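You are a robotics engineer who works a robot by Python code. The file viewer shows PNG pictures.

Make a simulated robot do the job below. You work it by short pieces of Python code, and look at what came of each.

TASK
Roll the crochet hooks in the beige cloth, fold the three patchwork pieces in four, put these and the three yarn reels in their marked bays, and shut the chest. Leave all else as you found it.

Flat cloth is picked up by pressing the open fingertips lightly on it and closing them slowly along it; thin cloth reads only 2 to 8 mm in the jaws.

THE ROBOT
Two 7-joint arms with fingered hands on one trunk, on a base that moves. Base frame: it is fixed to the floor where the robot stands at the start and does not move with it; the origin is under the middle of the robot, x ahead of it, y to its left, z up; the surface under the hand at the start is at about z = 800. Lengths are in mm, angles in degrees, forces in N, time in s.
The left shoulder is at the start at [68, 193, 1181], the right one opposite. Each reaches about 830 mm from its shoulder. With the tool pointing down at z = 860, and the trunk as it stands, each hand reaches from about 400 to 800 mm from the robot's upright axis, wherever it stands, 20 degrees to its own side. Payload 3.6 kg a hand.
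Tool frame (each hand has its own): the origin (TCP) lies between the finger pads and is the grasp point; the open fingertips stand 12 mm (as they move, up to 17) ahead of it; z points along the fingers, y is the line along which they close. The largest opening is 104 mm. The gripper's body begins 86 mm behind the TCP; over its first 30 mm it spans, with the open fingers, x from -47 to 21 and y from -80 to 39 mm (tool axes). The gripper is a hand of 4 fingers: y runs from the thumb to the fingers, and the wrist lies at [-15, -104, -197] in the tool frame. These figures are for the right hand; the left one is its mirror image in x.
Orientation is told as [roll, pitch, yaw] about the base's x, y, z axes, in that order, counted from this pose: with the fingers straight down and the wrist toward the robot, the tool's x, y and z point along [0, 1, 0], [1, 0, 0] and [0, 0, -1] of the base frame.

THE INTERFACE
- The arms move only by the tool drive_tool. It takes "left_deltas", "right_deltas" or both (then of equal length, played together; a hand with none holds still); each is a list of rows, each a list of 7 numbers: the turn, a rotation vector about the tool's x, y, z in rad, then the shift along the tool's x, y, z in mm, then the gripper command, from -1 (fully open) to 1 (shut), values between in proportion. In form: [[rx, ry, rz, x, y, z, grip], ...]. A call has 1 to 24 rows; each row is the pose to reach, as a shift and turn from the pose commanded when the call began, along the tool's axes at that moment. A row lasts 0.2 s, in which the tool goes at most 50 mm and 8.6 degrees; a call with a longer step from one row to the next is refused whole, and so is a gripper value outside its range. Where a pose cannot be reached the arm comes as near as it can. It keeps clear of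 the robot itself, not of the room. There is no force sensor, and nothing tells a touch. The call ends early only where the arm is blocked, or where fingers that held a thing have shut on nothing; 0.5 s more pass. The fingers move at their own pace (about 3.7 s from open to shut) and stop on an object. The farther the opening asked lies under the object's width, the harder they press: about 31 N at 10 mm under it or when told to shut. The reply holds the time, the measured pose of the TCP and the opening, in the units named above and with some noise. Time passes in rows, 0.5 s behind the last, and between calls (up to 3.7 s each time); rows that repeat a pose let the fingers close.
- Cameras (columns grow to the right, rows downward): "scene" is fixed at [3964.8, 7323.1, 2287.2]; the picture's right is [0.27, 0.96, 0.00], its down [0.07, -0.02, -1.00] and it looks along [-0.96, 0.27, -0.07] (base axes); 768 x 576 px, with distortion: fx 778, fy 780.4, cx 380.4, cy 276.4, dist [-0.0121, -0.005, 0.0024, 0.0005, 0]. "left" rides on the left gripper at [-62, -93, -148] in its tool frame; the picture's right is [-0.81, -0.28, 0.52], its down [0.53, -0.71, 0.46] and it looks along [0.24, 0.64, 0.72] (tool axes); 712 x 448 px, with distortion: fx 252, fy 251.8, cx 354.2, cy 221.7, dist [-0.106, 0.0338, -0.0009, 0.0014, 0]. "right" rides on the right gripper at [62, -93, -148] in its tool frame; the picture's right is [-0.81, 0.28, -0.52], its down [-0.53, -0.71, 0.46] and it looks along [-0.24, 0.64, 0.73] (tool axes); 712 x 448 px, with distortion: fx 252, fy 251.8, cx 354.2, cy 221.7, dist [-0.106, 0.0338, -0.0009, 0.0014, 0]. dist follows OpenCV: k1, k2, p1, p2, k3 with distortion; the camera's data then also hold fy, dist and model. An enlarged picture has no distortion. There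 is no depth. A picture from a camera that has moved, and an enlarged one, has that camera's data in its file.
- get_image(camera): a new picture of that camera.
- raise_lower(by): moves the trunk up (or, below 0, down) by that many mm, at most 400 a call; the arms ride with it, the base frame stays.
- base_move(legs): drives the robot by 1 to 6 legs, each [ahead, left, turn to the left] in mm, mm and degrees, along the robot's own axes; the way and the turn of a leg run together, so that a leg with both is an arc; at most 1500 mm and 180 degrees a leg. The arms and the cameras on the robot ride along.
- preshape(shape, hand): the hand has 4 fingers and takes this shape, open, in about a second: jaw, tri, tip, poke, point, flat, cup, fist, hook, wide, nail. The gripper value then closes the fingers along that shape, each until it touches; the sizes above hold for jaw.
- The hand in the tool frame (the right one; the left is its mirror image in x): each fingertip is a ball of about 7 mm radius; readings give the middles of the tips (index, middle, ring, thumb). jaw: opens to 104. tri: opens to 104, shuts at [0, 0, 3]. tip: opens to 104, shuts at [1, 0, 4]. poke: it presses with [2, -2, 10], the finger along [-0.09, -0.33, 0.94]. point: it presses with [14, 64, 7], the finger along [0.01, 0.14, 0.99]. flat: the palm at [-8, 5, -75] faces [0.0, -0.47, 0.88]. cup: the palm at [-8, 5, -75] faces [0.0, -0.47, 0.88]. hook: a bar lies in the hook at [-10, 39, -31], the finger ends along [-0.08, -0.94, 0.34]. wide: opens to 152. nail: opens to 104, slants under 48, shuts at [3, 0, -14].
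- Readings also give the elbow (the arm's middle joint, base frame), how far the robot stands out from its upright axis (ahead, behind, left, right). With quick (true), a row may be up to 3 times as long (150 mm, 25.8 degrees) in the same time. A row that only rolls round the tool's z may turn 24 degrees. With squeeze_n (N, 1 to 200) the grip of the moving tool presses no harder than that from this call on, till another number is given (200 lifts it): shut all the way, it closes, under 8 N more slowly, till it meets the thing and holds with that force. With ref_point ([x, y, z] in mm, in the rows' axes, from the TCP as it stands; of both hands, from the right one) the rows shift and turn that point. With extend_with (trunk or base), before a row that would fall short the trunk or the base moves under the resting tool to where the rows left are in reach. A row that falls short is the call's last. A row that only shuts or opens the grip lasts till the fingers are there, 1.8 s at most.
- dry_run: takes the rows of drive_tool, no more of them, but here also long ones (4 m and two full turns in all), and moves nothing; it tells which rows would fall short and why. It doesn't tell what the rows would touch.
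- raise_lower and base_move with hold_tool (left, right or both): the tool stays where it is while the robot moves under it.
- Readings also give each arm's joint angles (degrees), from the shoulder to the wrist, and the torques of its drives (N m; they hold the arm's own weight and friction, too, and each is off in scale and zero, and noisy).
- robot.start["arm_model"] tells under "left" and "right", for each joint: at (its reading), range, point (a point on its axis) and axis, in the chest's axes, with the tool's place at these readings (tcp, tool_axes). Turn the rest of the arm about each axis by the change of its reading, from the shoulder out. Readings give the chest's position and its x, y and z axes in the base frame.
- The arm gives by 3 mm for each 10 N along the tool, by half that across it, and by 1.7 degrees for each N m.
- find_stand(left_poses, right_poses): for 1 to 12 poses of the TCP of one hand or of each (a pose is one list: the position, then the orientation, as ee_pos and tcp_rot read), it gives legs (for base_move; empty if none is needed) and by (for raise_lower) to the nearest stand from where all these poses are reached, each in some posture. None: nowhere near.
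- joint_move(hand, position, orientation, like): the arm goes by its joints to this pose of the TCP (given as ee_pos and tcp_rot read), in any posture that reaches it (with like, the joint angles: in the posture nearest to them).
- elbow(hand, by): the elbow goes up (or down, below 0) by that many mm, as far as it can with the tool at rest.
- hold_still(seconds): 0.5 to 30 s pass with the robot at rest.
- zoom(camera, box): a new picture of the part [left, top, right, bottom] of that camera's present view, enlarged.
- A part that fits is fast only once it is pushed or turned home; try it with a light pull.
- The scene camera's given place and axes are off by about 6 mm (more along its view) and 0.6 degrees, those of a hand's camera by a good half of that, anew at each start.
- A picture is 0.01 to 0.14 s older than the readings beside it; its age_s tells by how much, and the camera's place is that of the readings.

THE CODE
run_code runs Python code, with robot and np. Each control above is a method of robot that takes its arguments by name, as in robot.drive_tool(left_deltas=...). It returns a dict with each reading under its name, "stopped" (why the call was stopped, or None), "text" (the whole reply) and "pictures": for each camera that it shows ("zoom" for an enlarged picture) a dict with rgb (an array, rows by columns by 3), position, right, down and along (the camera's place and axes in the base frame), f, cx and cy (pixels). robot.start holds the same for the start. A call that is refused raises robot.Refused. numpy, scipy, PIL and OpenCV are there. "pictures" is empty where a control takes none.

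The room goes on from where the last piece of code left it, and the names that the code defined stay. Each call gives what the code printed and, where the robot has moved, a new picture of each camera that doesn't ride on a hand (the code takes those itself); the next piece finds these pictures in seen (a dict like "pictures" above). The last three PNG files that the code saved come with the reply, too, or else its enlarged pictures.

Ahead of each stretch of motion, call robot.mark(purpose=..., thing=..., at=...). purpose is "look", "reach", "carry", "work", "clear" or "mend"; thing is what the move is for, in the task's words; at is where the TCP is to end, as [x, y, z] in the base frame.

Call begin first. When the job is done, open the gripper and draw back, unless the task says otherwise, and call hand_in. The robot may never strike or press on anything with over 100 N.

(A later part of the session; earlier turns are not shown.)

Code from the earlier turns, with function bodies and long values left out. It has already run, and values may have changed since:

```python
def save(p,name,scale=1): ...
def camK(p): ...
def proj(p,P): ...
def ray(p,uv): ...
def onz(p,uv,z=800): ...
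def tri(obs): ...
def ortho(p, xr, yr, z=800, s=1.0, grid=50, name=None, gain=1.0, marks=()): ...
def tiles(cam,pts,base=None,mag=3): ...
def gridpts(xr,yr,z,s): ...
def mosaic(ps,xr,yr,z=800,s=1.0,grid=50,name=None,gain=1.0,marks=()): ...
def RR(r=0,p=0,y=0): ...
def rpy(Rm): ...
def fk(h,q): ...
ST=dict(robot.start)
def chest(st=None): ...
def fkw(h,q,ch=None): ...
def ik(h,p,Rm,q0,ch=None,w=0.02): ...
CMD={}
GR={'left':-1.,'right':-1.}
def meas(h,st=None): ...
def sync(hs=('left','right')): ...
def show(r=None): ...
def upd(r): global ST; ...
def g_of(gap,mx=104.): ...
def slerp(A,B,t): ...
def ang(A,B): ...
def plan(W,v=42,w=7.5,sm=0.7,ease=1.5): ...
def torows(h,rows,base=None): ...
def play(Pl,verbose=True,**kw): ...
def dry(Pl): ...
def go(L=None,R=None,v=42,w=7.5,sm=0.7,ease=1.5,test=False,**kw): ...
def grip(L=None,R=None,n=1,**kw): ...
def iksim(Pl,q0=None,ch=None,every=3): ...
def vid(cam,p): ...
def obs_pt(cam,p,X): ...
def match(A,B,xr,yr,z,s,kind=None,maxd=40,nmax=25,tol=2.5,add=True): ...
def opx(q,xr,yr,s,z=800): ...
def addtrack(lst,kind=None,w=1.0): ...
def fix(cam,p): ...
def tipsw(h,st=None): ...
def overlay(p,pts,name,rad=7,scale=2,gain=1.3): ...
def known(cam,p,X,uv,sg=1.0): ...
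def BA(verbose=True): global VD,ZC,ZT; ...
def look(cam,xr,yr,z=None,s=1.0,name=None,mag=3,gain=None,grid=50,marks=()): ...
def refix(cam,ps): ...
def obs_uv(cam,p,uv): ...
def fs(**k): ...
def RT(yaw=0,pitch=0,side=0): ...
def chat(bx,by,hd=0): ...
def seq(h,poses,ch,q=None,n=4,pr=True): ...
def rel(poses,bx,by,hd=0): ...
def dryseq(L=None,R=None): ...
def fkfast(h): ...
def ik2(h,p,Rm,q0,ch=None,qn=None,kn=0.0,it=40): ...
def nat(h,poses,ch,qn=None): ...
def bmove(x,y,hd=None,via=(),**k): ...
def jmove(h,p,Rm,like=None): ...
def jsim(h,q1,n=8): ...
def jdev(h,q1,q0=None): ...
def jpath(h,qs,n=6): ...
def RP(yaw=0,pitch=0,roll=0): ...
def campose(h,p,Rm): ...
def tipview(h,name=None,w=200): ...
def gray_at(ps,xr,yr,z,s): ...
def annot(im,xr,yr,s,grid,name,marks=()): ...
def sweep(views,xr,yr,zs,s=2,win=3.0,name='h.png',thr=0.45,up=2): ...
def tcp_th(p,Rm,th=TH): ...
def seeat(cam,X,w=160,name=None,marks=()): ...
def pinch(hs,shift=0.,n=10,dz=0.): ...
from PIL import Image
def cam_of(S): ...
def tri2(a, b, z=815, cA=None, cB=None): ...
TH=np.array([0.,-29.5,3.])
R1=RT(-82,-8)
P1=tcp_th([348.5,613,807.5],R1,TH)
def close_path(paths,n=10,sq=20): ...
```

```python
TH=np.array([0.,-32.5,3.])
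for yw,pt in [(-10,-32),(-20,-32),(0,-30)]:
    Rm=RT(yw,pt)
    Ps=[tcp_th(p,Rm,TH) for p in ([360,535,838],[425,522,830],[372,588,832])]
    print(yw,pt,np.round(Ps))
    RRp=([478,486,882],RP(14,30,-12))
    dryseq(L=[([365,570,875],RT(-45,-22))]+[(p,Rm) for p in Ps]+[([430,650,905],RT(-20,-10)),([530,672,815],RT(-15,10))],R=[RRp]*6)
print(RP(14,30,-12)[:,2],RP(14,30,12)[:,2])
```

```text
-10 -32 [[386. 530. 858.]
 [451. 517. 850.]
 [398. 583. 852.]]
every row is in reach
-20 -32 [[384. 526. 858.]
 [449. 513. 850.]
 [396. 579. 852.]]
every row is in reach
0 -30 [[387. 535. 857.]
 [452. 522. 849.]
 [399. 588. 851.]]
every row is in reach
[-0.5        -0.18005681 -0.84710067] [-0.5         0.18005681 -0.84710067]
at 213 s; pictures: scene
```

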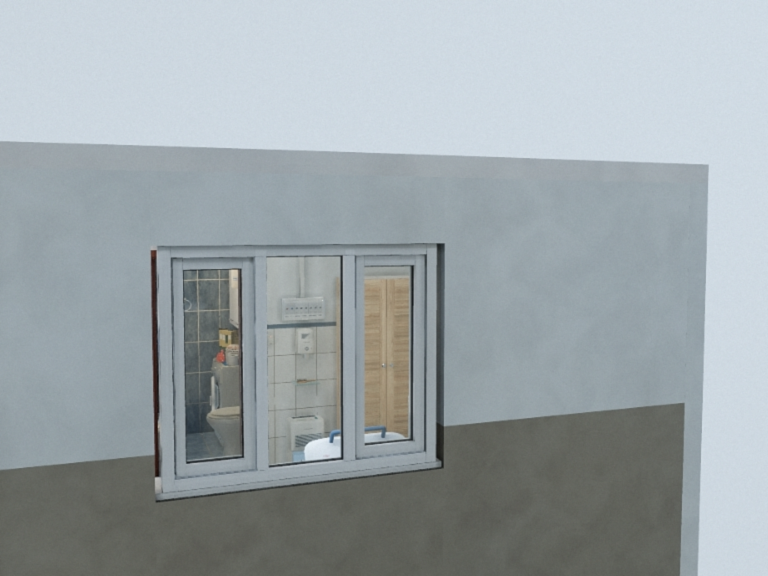

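```python
robot.mark(purpose='mend',thing='beige cloth (thumb under the outer layer)',at=[376,540,860])
upd(robot.preshape(shape='jaw',hand='left')); GR['left']=-1.
Rm=RT(-10,-32); g=g_of(52)
P0=tcp_th([348,545,840],Rm,TH)
go(L=[([362,575,872],RT(-45,-22),g),(P0,Rm,g)],R=[([490,483,862],RP(14,27,6),None),([492,484,878],RP(14,32,12),None)],v=14,w=6.5)
show(); print(tipsw('left').round(1))
SA=look('left',(320,520),(440,660),z=825,s=4,grid=20,name='l0.png')
SB=look('right',(320,520),(440,660),z=825,s=4,grid=20,name='r.png')
seeat('left',[420,530,830],w=260,name='l.png')
HZ=sweep([SA,SB],(320,520),(440,660),np.arange(795,885,1.0),s=2,win=3)
```

```text
NOTE ["left joints allow a turn about the tool's z of: [110.0, -100.0]", "right joints allow a turn about the tool's z of: [70.0, -30.0]"]
left rows 13 at [373.4 540.6 859.8] [-0.1, -31.9, -9.9] err [-0.2  0.1  0. ] 0.1 gap 52.9 q [61, 29, -75, 122, -24, -76, 73]
right rows 13 at [491.7 484.2 877.9] [21.7, 26.6, 22.6] err [-0.3  0.2 -0.1] 0.4 gap 1.1 q [105, 22, -85, 54, 96, -69, 18]
t 216.8 stopped None base [-111.5, 549.4, 0.8] chest [-59.2, 546.8, 1187.3] bow 27.3
  left [373.4, 540.6, 859.8] [-0.1, -31.9, -9.9] gap 52.9 jaw q [60.9, 29.0, -74.8, 121.7, -24.5, -75.7, 73.2] elb [119.0, 869.0, 944.0]
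  right [491.7, 484.2, 877.9] [21.7, 26.6, 22.6] gap 1.1 jaw q [105.3, 22.3, -84.8, 54.3, 96.3, -69.4, 18.2] elb [256.0, 268.0, 1118.1]
[[405.5 529.  875.6]
 [405.4 546.9 874.3]
 [406.7 562.5 877.6]
 [347.6 545.5 840.3]]
at 217 s; pictures: scene, r.png, l.png, h.png
```

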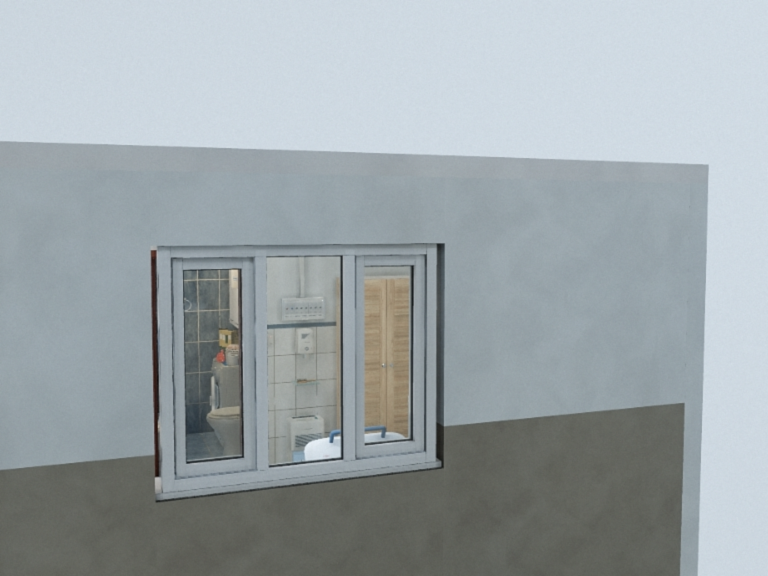

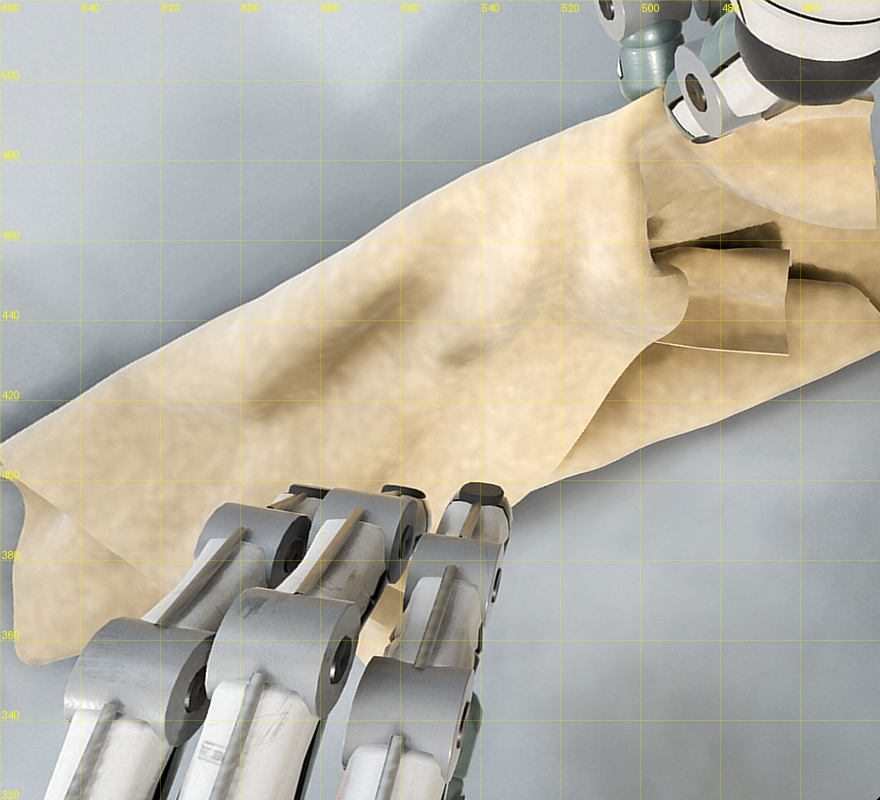

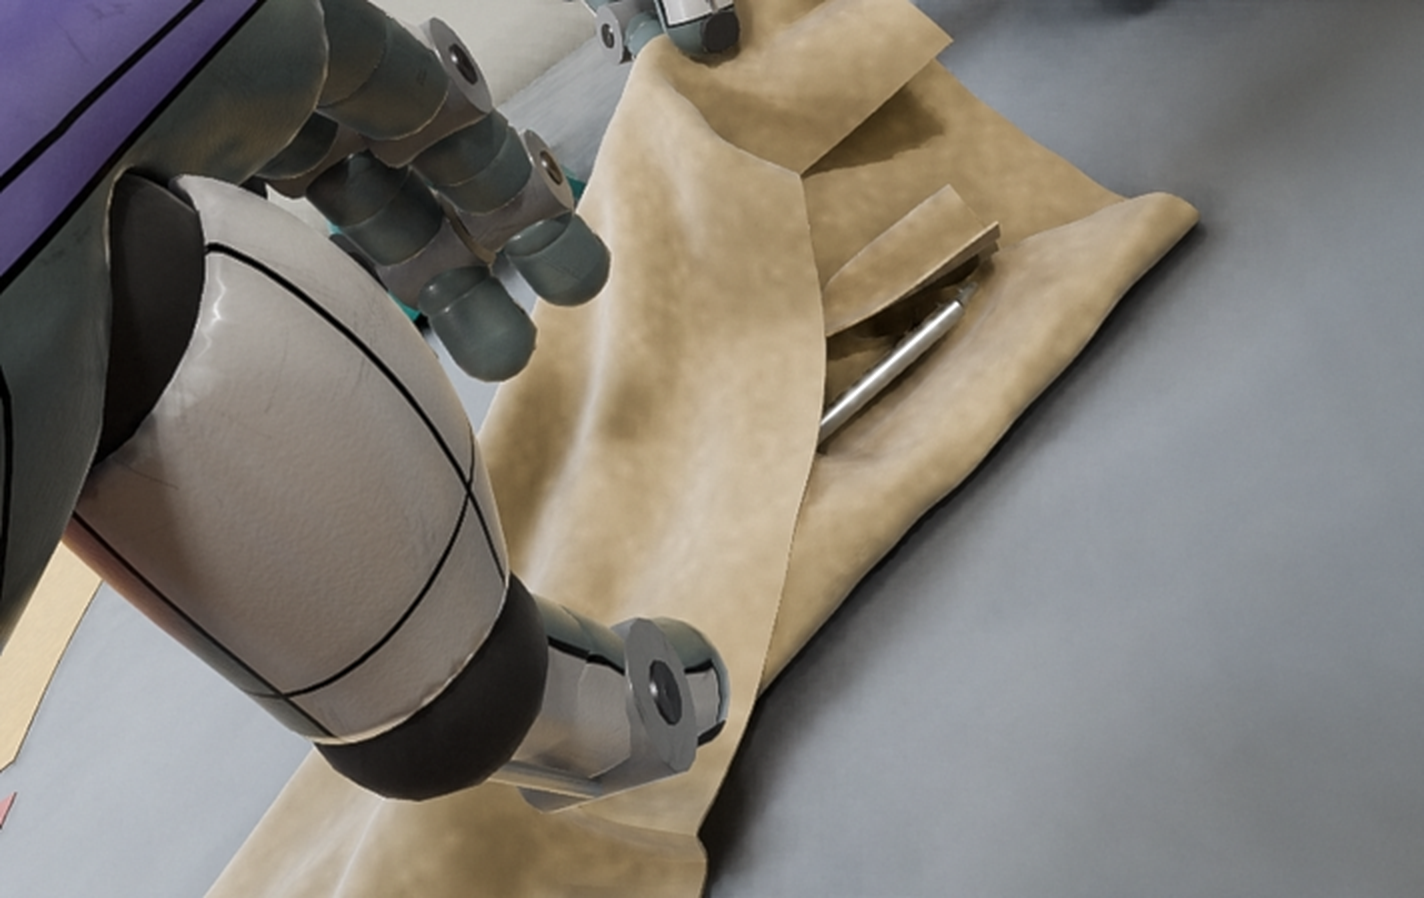

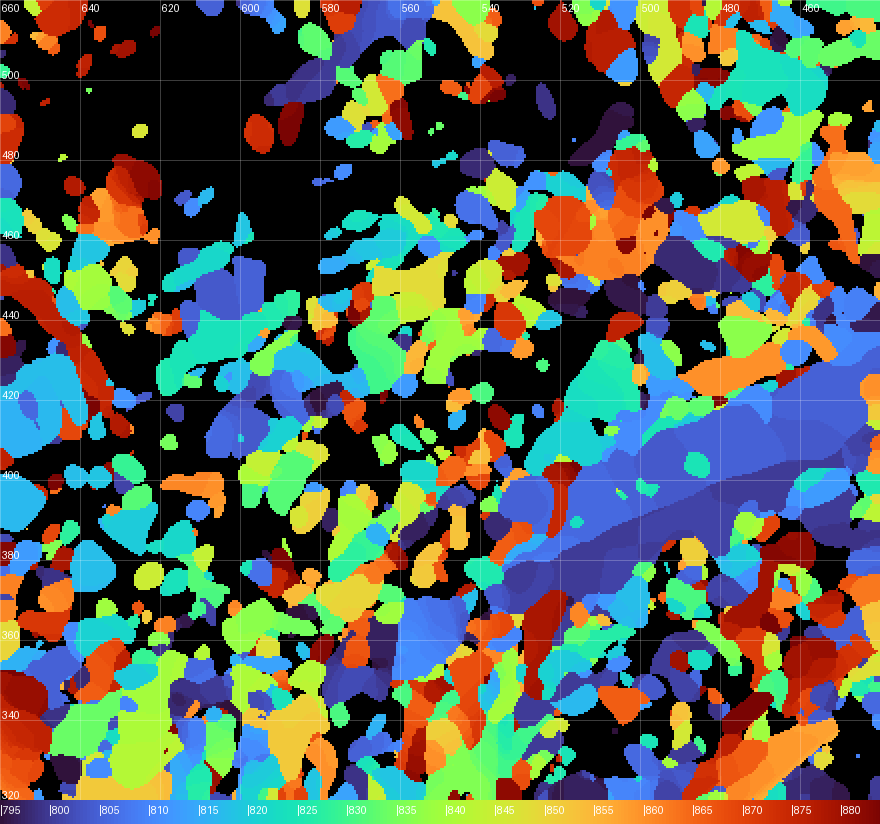

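```python
robot.mark(purpose='mend',thing='beige cloth (draw it out from round the hooks)',at=[462,505,935])
Pl=go(L=[([352,590,885],RT(-25,-28),None),([335,640,905],RT(-38,-25),None)],R=[([476,492,905],RP(14,20,6),None),([462,505,935],RP(14,8,0),None)],v=12,w=5,test=True)
```

```text
rows 12
every row is in reach
left fingertips at the last pose, as now bent (base frame): [[359.0, 614.0, 917.0], [367.0, 629.0, 915.0], [376.0, 642.0, 919.0], [313.0, 657.0, 889.0]]
right fingertips at the last pose, as now bent (base frame): [[467.0, 514.0, 930.0], [469.0, 495.0, 932.0], [471.0, 479.0, 933.0], [460.0, 505.0, 934.0]]
at 217 s; pictures: scene
```

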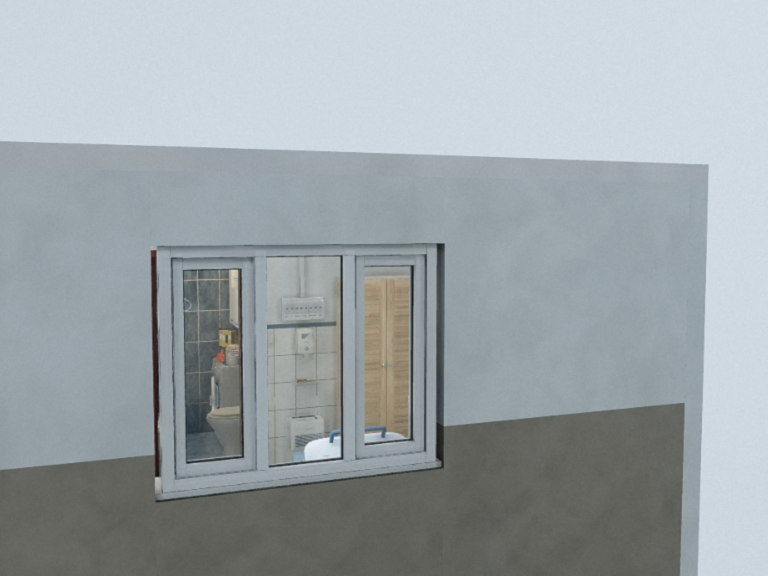

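```python
play(Pl); show()
seeat('left',[430,520,840],w=260,name='l.png')
seeat('right',[430,540,840],w=380,name='r.png')
```

```text
NOTE ["left joints allow a turn about the tool's z of: [30.0, -80.0]", "right joints allow a turn about the tool's z of: [120.0, -110.0]"]
left rows 12 at [334.9 639.8 904.7] [0.1, -25.1, -37.8] err [-0.1 -0.2 -0.3] 0.3 gap 52.1 q [75, 66, -75, 135, 13, -36, 57]
right rows 12 at [461.8 504.7 935. ] [2.1, 7.6, 14.4] err [-0.2 -0.3  0. ] 0.3 gap 1.1 q [115, 32, -94, 96, 65, -66, 57]
t 219.6 stopped None base [-111.5, 549.3, 0.8] chest [-59.3, 546.8, 1188.0] bow 27.3
  left [334.9, 639.8, 904.7] [0.1, -25.1, -37.8] gap 52.1 jaw q [74.6, 65.7, -75.2, 134.9, 12.7, -36.2, 56.8] elb [70.0, 1014.0, 1080.0]
  right [461.8, 504.7, 935.0] [2.1, 7.6, 14.4] gap 1.1 jaw q [115.4, 32.2, -93.8, 95.8, 64.9, -66.0, 56.9] elb [243.0, 217.0, 1168.0]
at 223 s; pictures: scene, l.png, r.png
```

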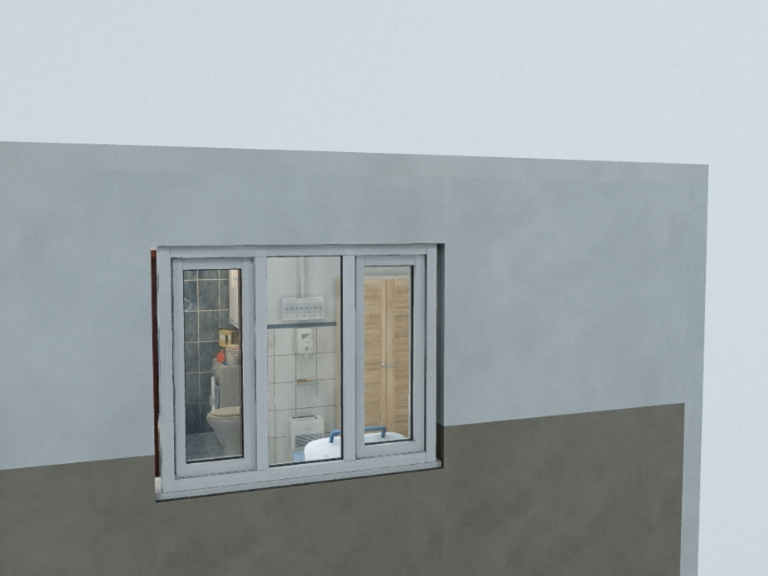

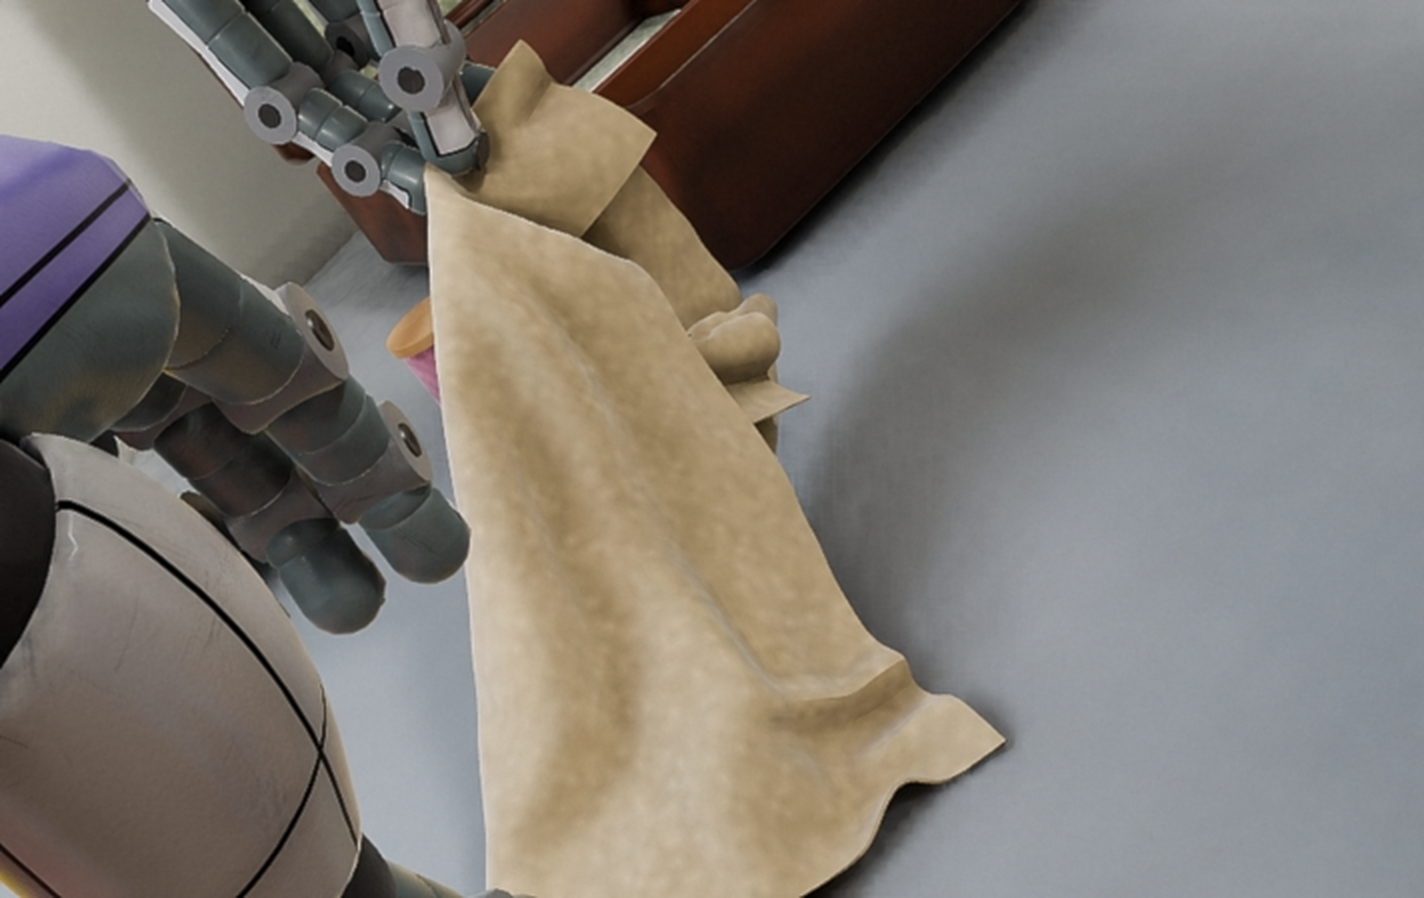

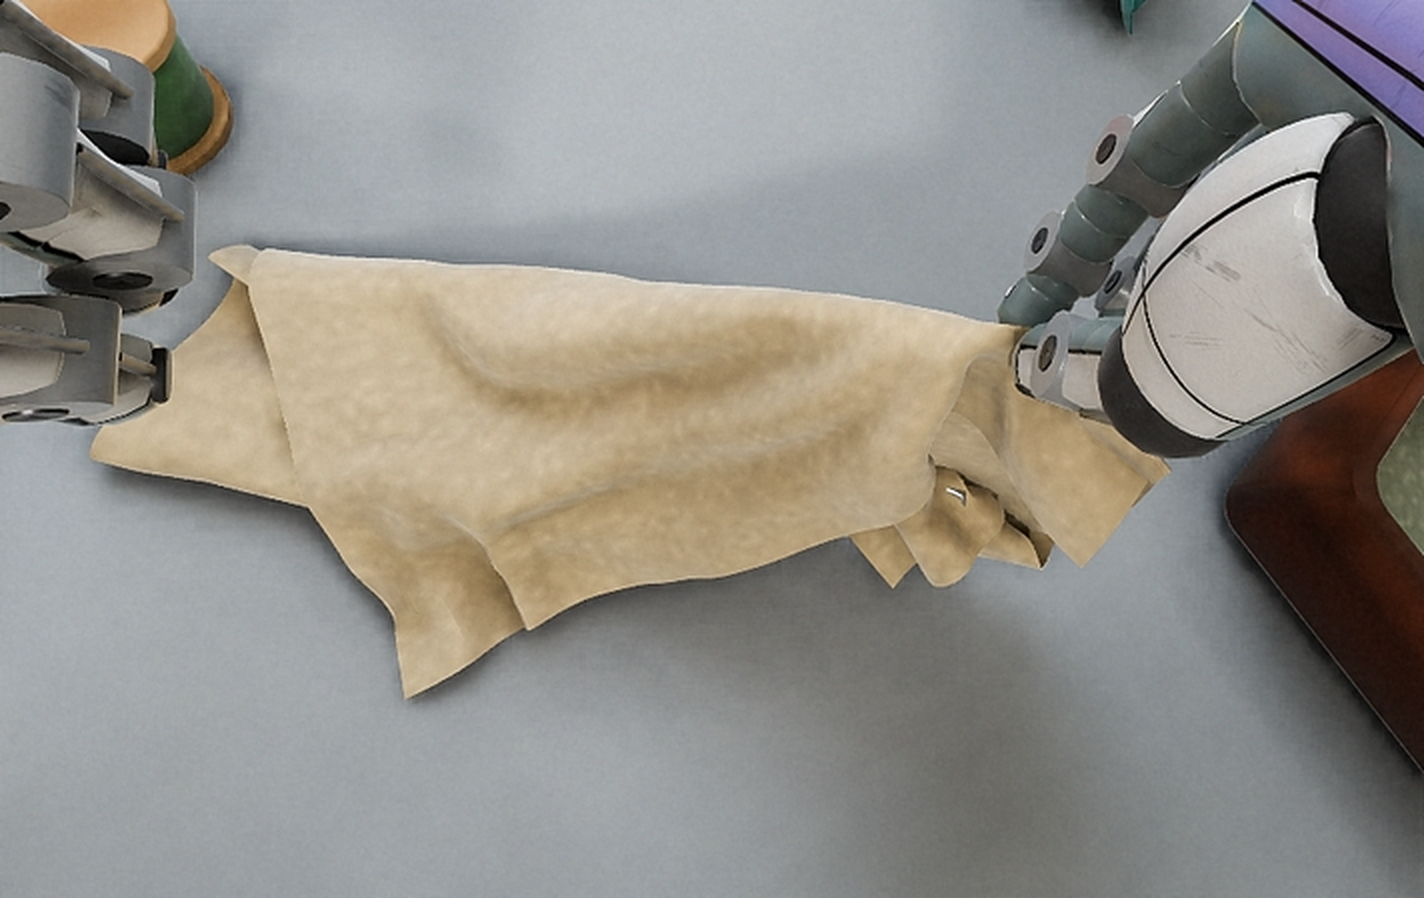

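```python
SA=look('left',(330,520),(430,690),z=840,s=4,grid=20,name='l0.png')
SB=look('right',(330,520),(430,690),z=840,s=4,grid=20,name='r0.png')
seeat('left',[440,490,860],w=110,name='l.png')
seeat('right',[440,490,860],w=130,name='r.png')
HZ=sweep([SA,SB],(330,520),(430,690),np.arange(795,940,1.2),s=2,win=3)
```

```text
at 226 s; pictures: l.png, r.png, h.png
```

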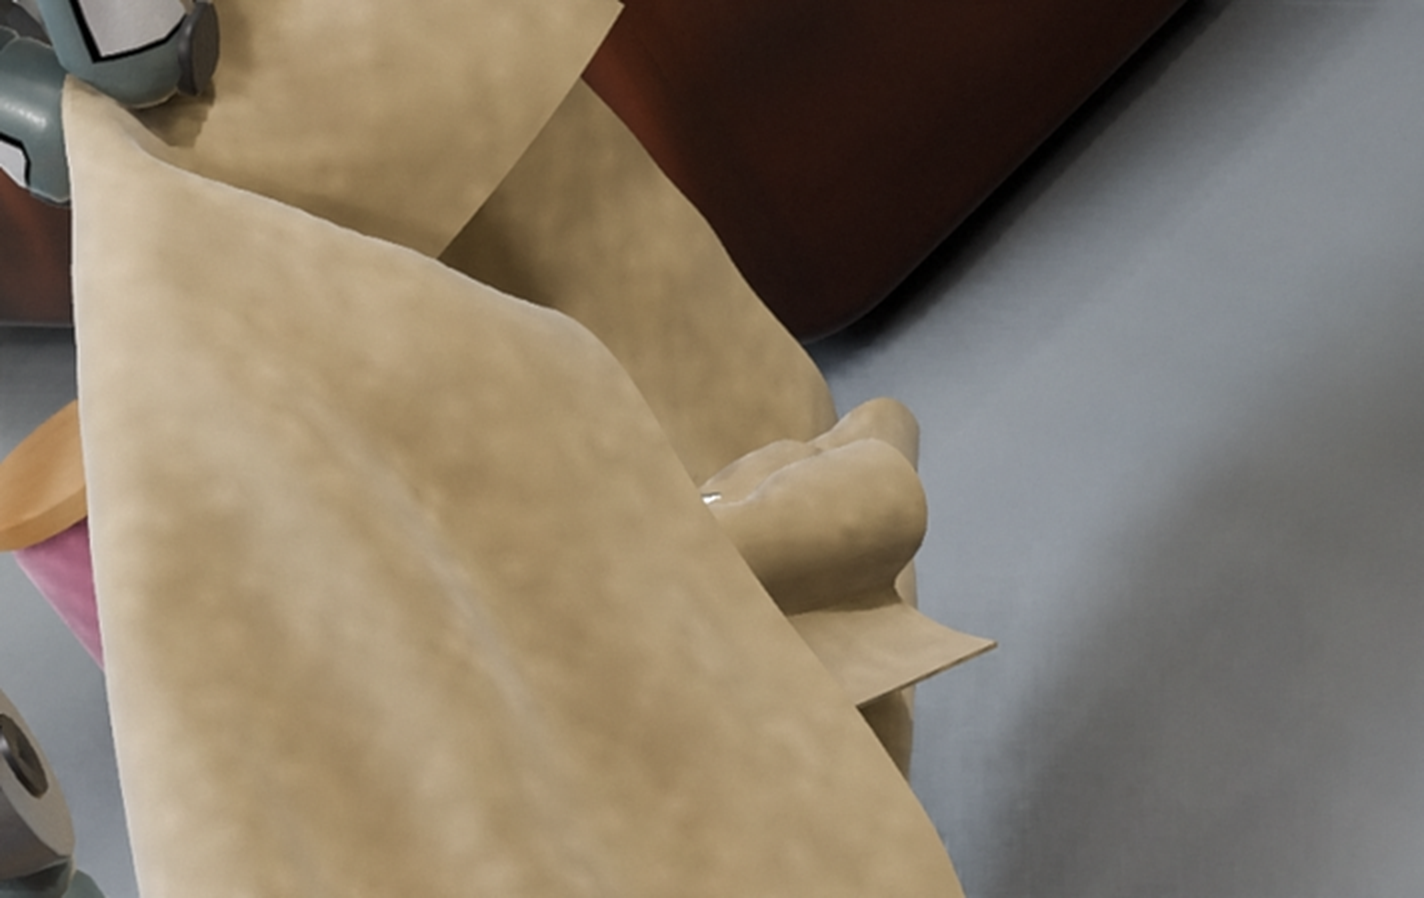

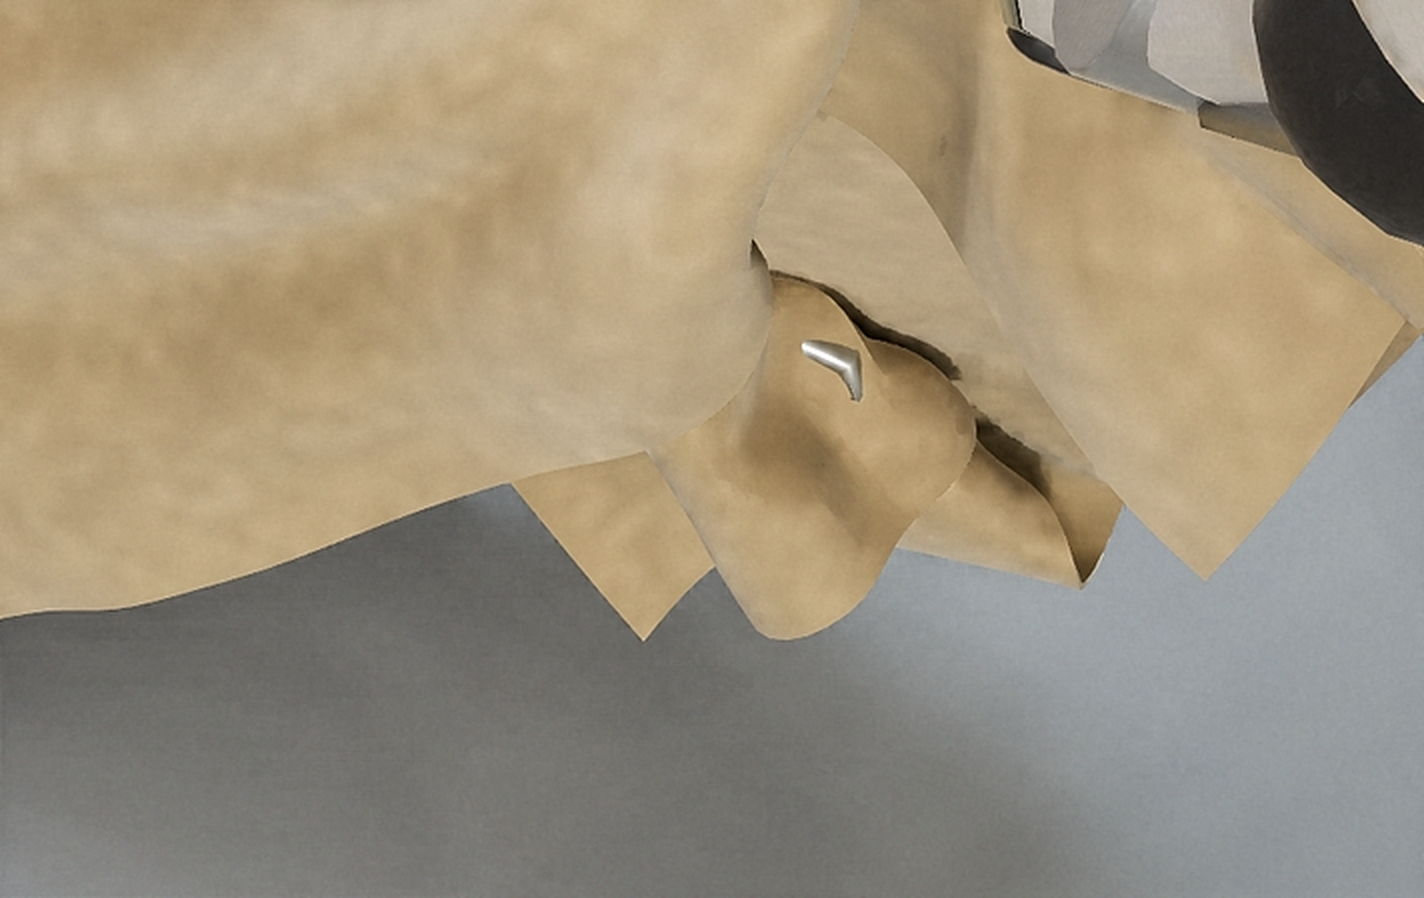

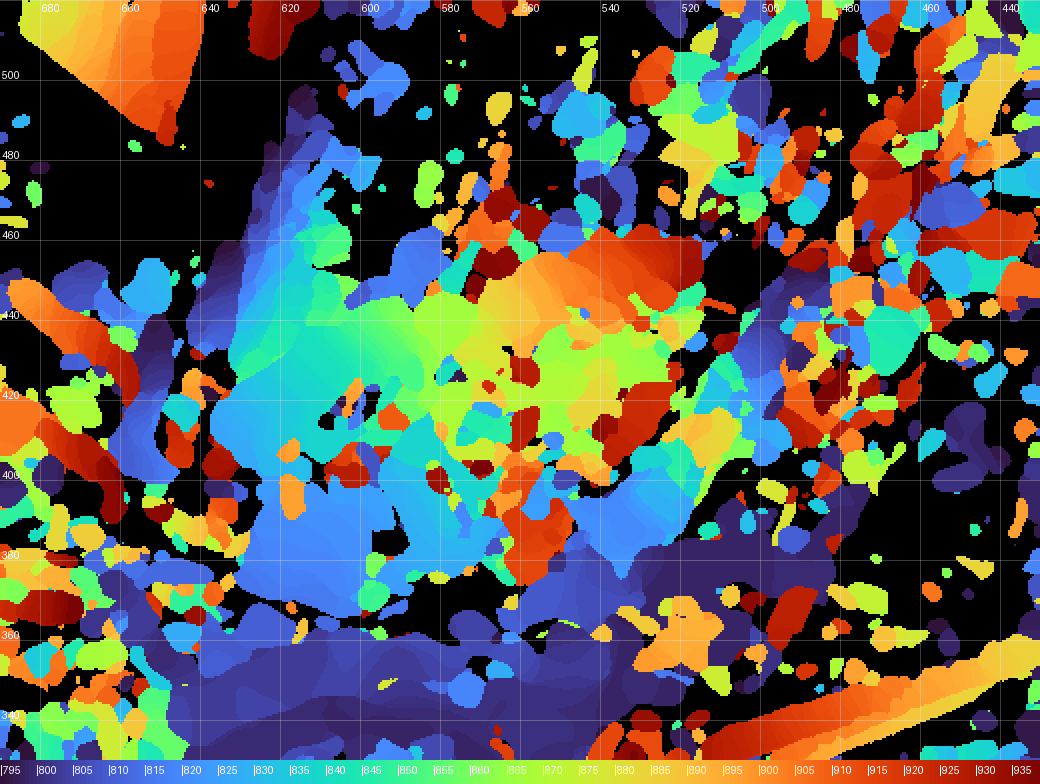

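```python
go(R=[([478,530,990],RP(14,-5,0),None)],v=10,w=4)
show()
seeat('left',[440,560,870],w=330,name='l.png')
seeat('right',[440,560,850],w=330,name='r.png')
```

```text
NOTE ["right joints allow a turn about the tool's z of: [130.0, -130.0]"]
right rows 8 at [477.  529.5 990.7] [-1.2, -5.3, 14.2] err [-1.  -0.5  0.7] 0.5 gap 1.1 q [120, 31, -94, 102, 53, -68, 66]
t 227.7 stopped None base [-111.5, 549.4, 0.8] chest [-59.4, 546.8, 1188.2] bow 27.3
  left [335.0, 640.4, 905.3] [0.0, -25.1, -38.0] gap 52.1 jaw q [74.8, 66.0, -75.3, 134.8, 13.3, -35.6, 56.4] elb [69.0, 1015.0, 1081.0]
  right [477.0, 529.5, 990.7] [-1.2, -5.3, 14.2] gap 1.1 jaw q [119.9, 30.8, -93.6, 102.4, 53.0, -68.0, 66.4] elb [246.0, 224.0, 1190.0]
at 229 s; pictures: scene, l.png, r.png
```

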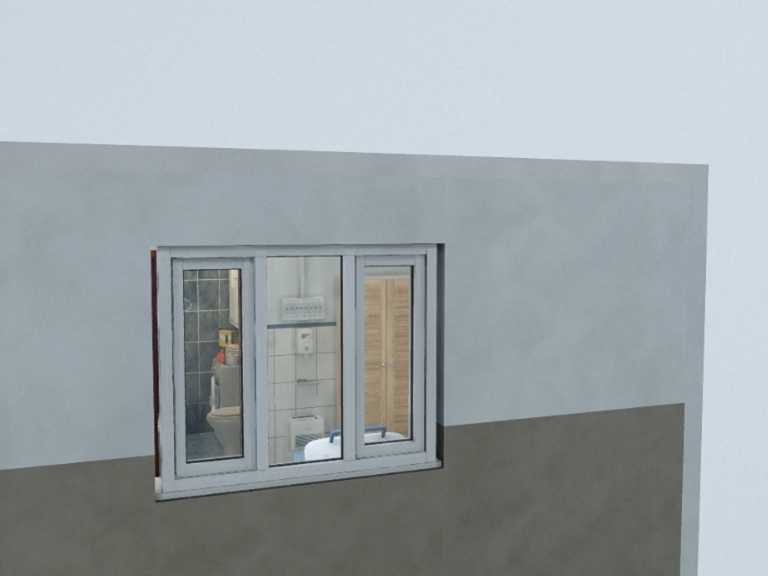

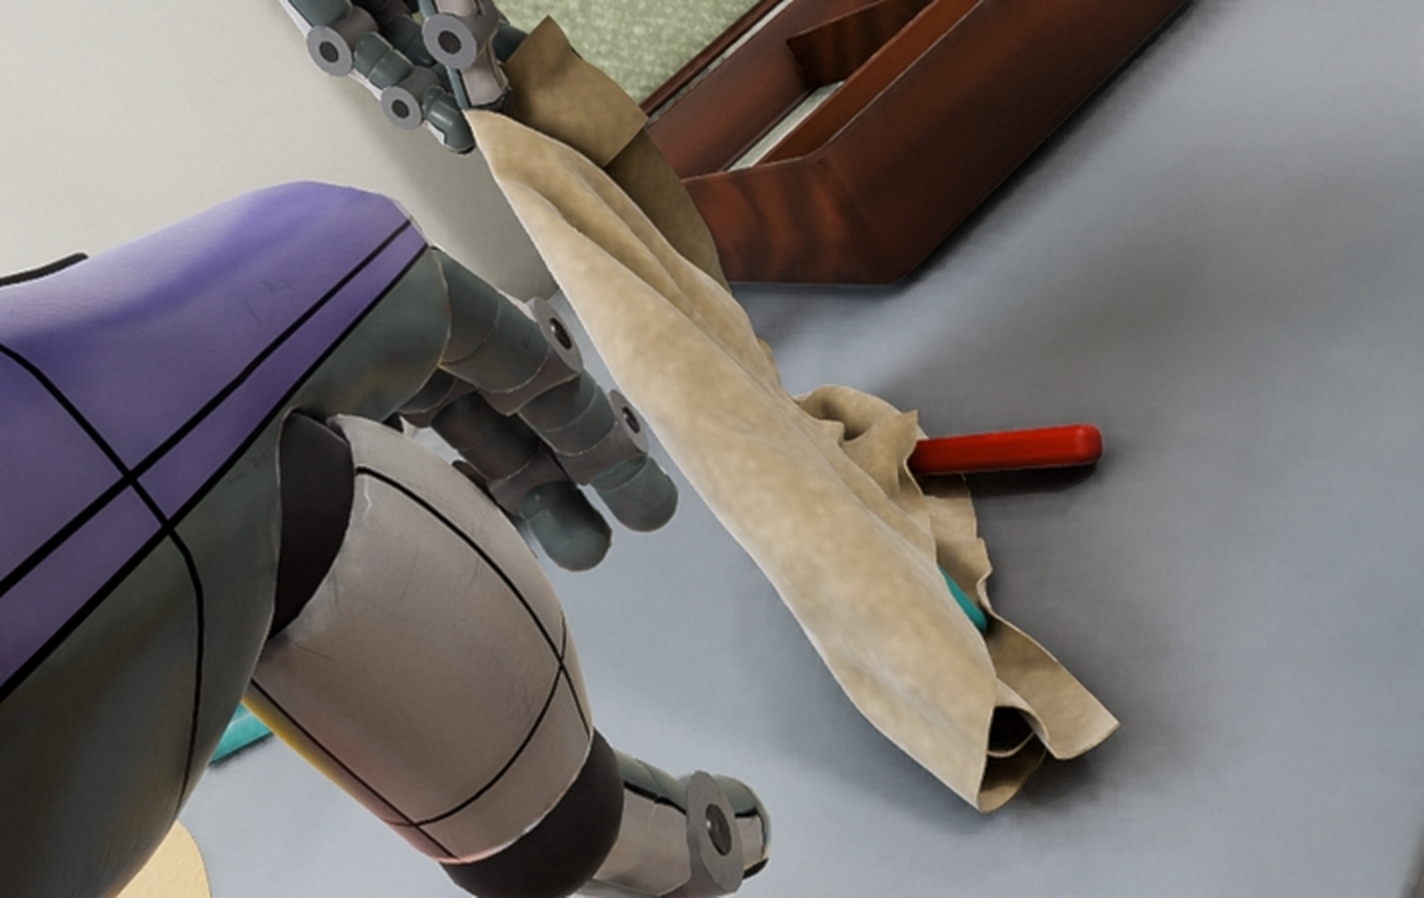

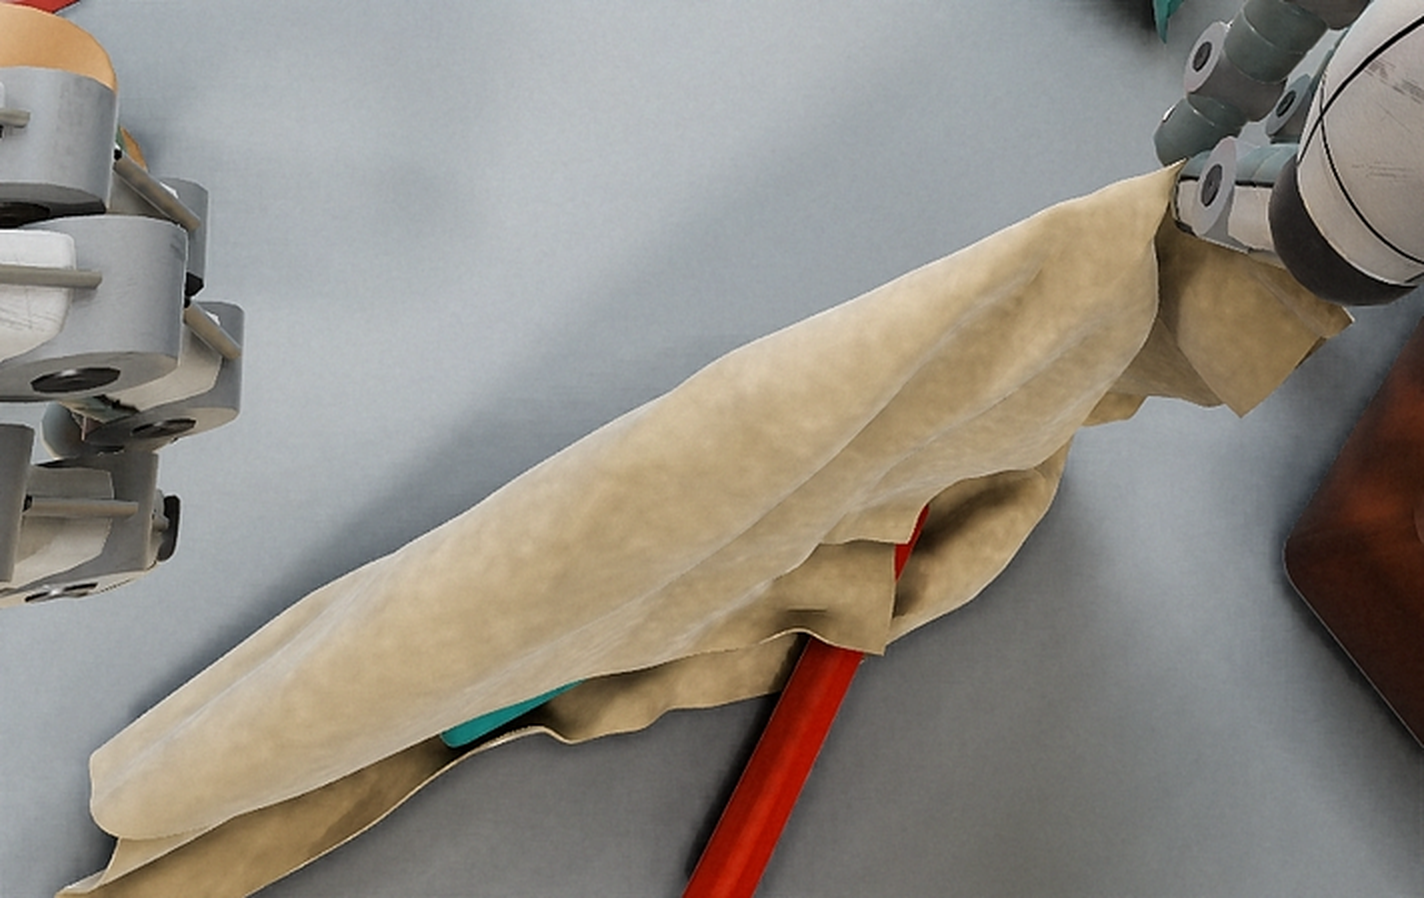

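```python
SA=look('left',(320,520),(440,660),z=850,s=4,grid=20,name='l.png')
SB=look('right',(320,520),(440,660),z=850,s=4,grid=20,name='r.png')
cA=cam_of(SA); cB=cam_of(SB); print(cA,cB)
HZ=sweep([SA,SB],(320,520),(440,660),np.arange(795,990,1.5),s=2,win=3)
```

```text
[ 177.90380945  679.64445745 1000.99141799] [ 353.36043426  563.98642239 1123.2121554 ]
at 229 s; pictures: l.png, r.png, h.png
```

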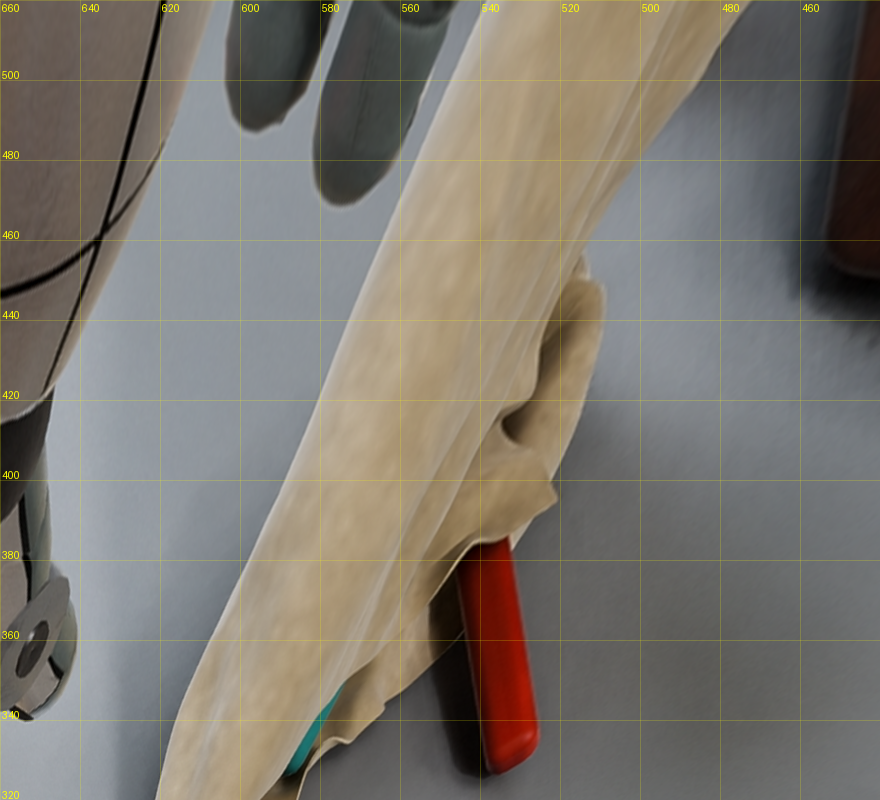

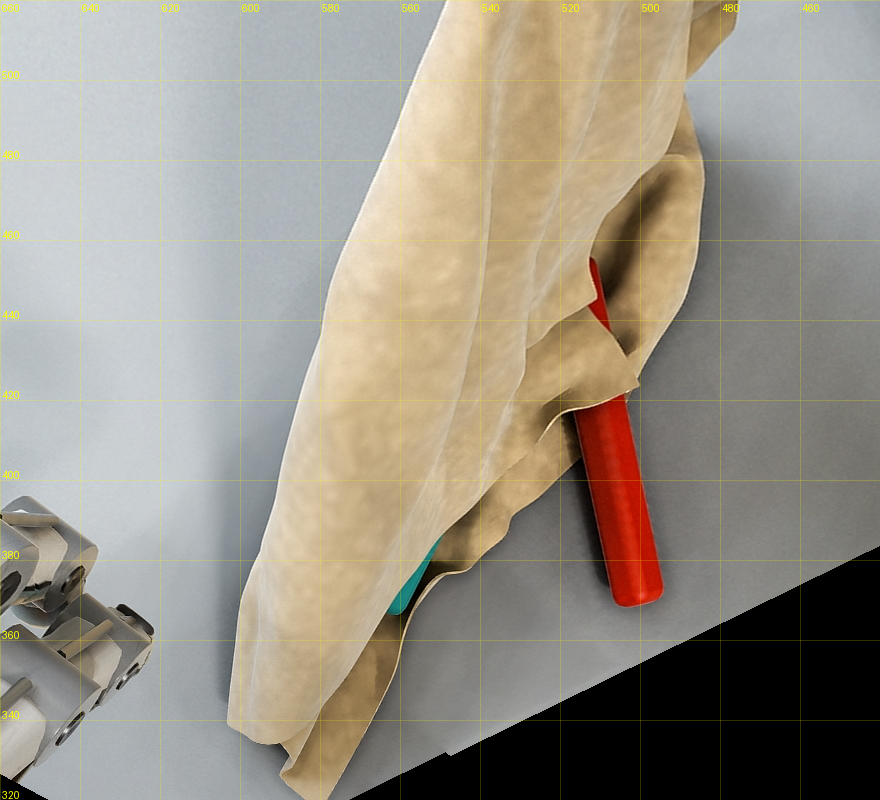

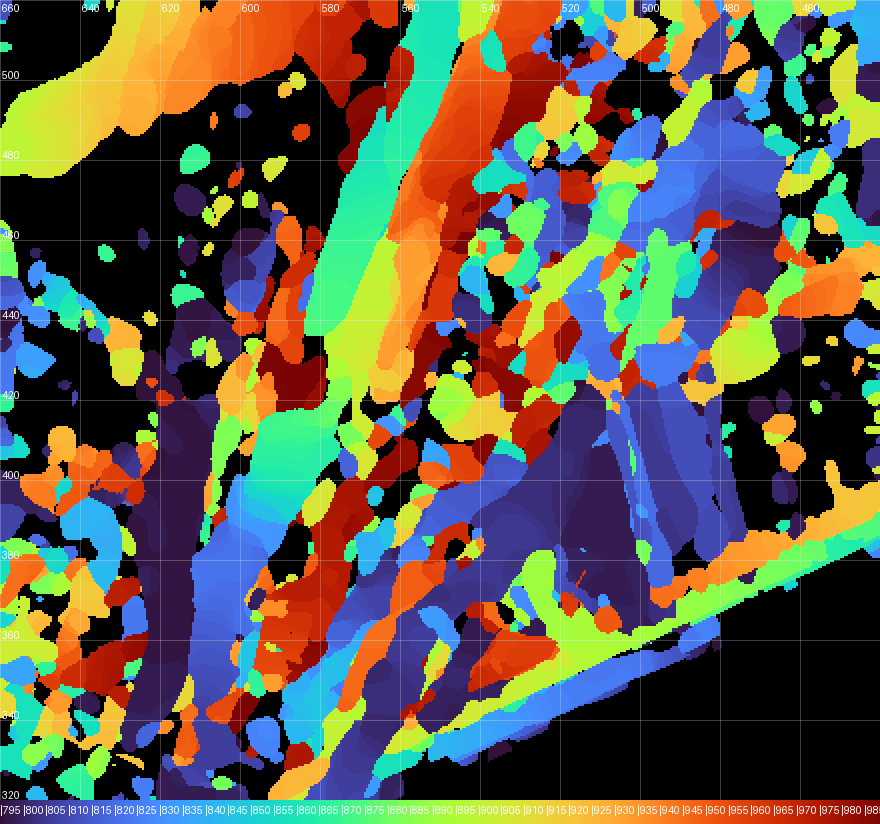

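```python
print('corner',tri2((396,521),(424,500.5),850,cA,cB))
print('S bend',tri2((384,541),(417,520),850,cA,cB))
print('pleat tip',tri2((420,527),(445,511),850,cA,cB))
print('pleat',tri2((413,535),(441,515),850,cA,cB))
print('red end',tri2((331,531),(371,500),850,cA,cB))
print('teal end',tri2((326,587),(367,561),850,cA,cB))
print('near edge',tri2((334,573),(377,547),850,cA,cB))
p=robot.get_image(camera='right'); Image.fromarray(p['pictures']['right']['rgb']).resize((1424,896)).save('r.png')
seeat('left',[420,530,840],w=150,name='l.png')
```

```text
corner (array([430.5, 495.3, 826. ]), 1.0)
S bend (array([423.4, 515. , 821.3]), 0.9)
pleat tip (array([451.6, 507.1, 830.3]), 0.1)
pleat (array([449.1, 511.6, 826.5]), 2.0)
red end (array([373.6, 490. , 808.1]), 0.5)
teal end (array([369.1, 560.3, 806.2]), 0.5)
near edge (array([380. , 543.2, 806.2]), 2.7)
at 229 s; pictures: r.png, l.png
```

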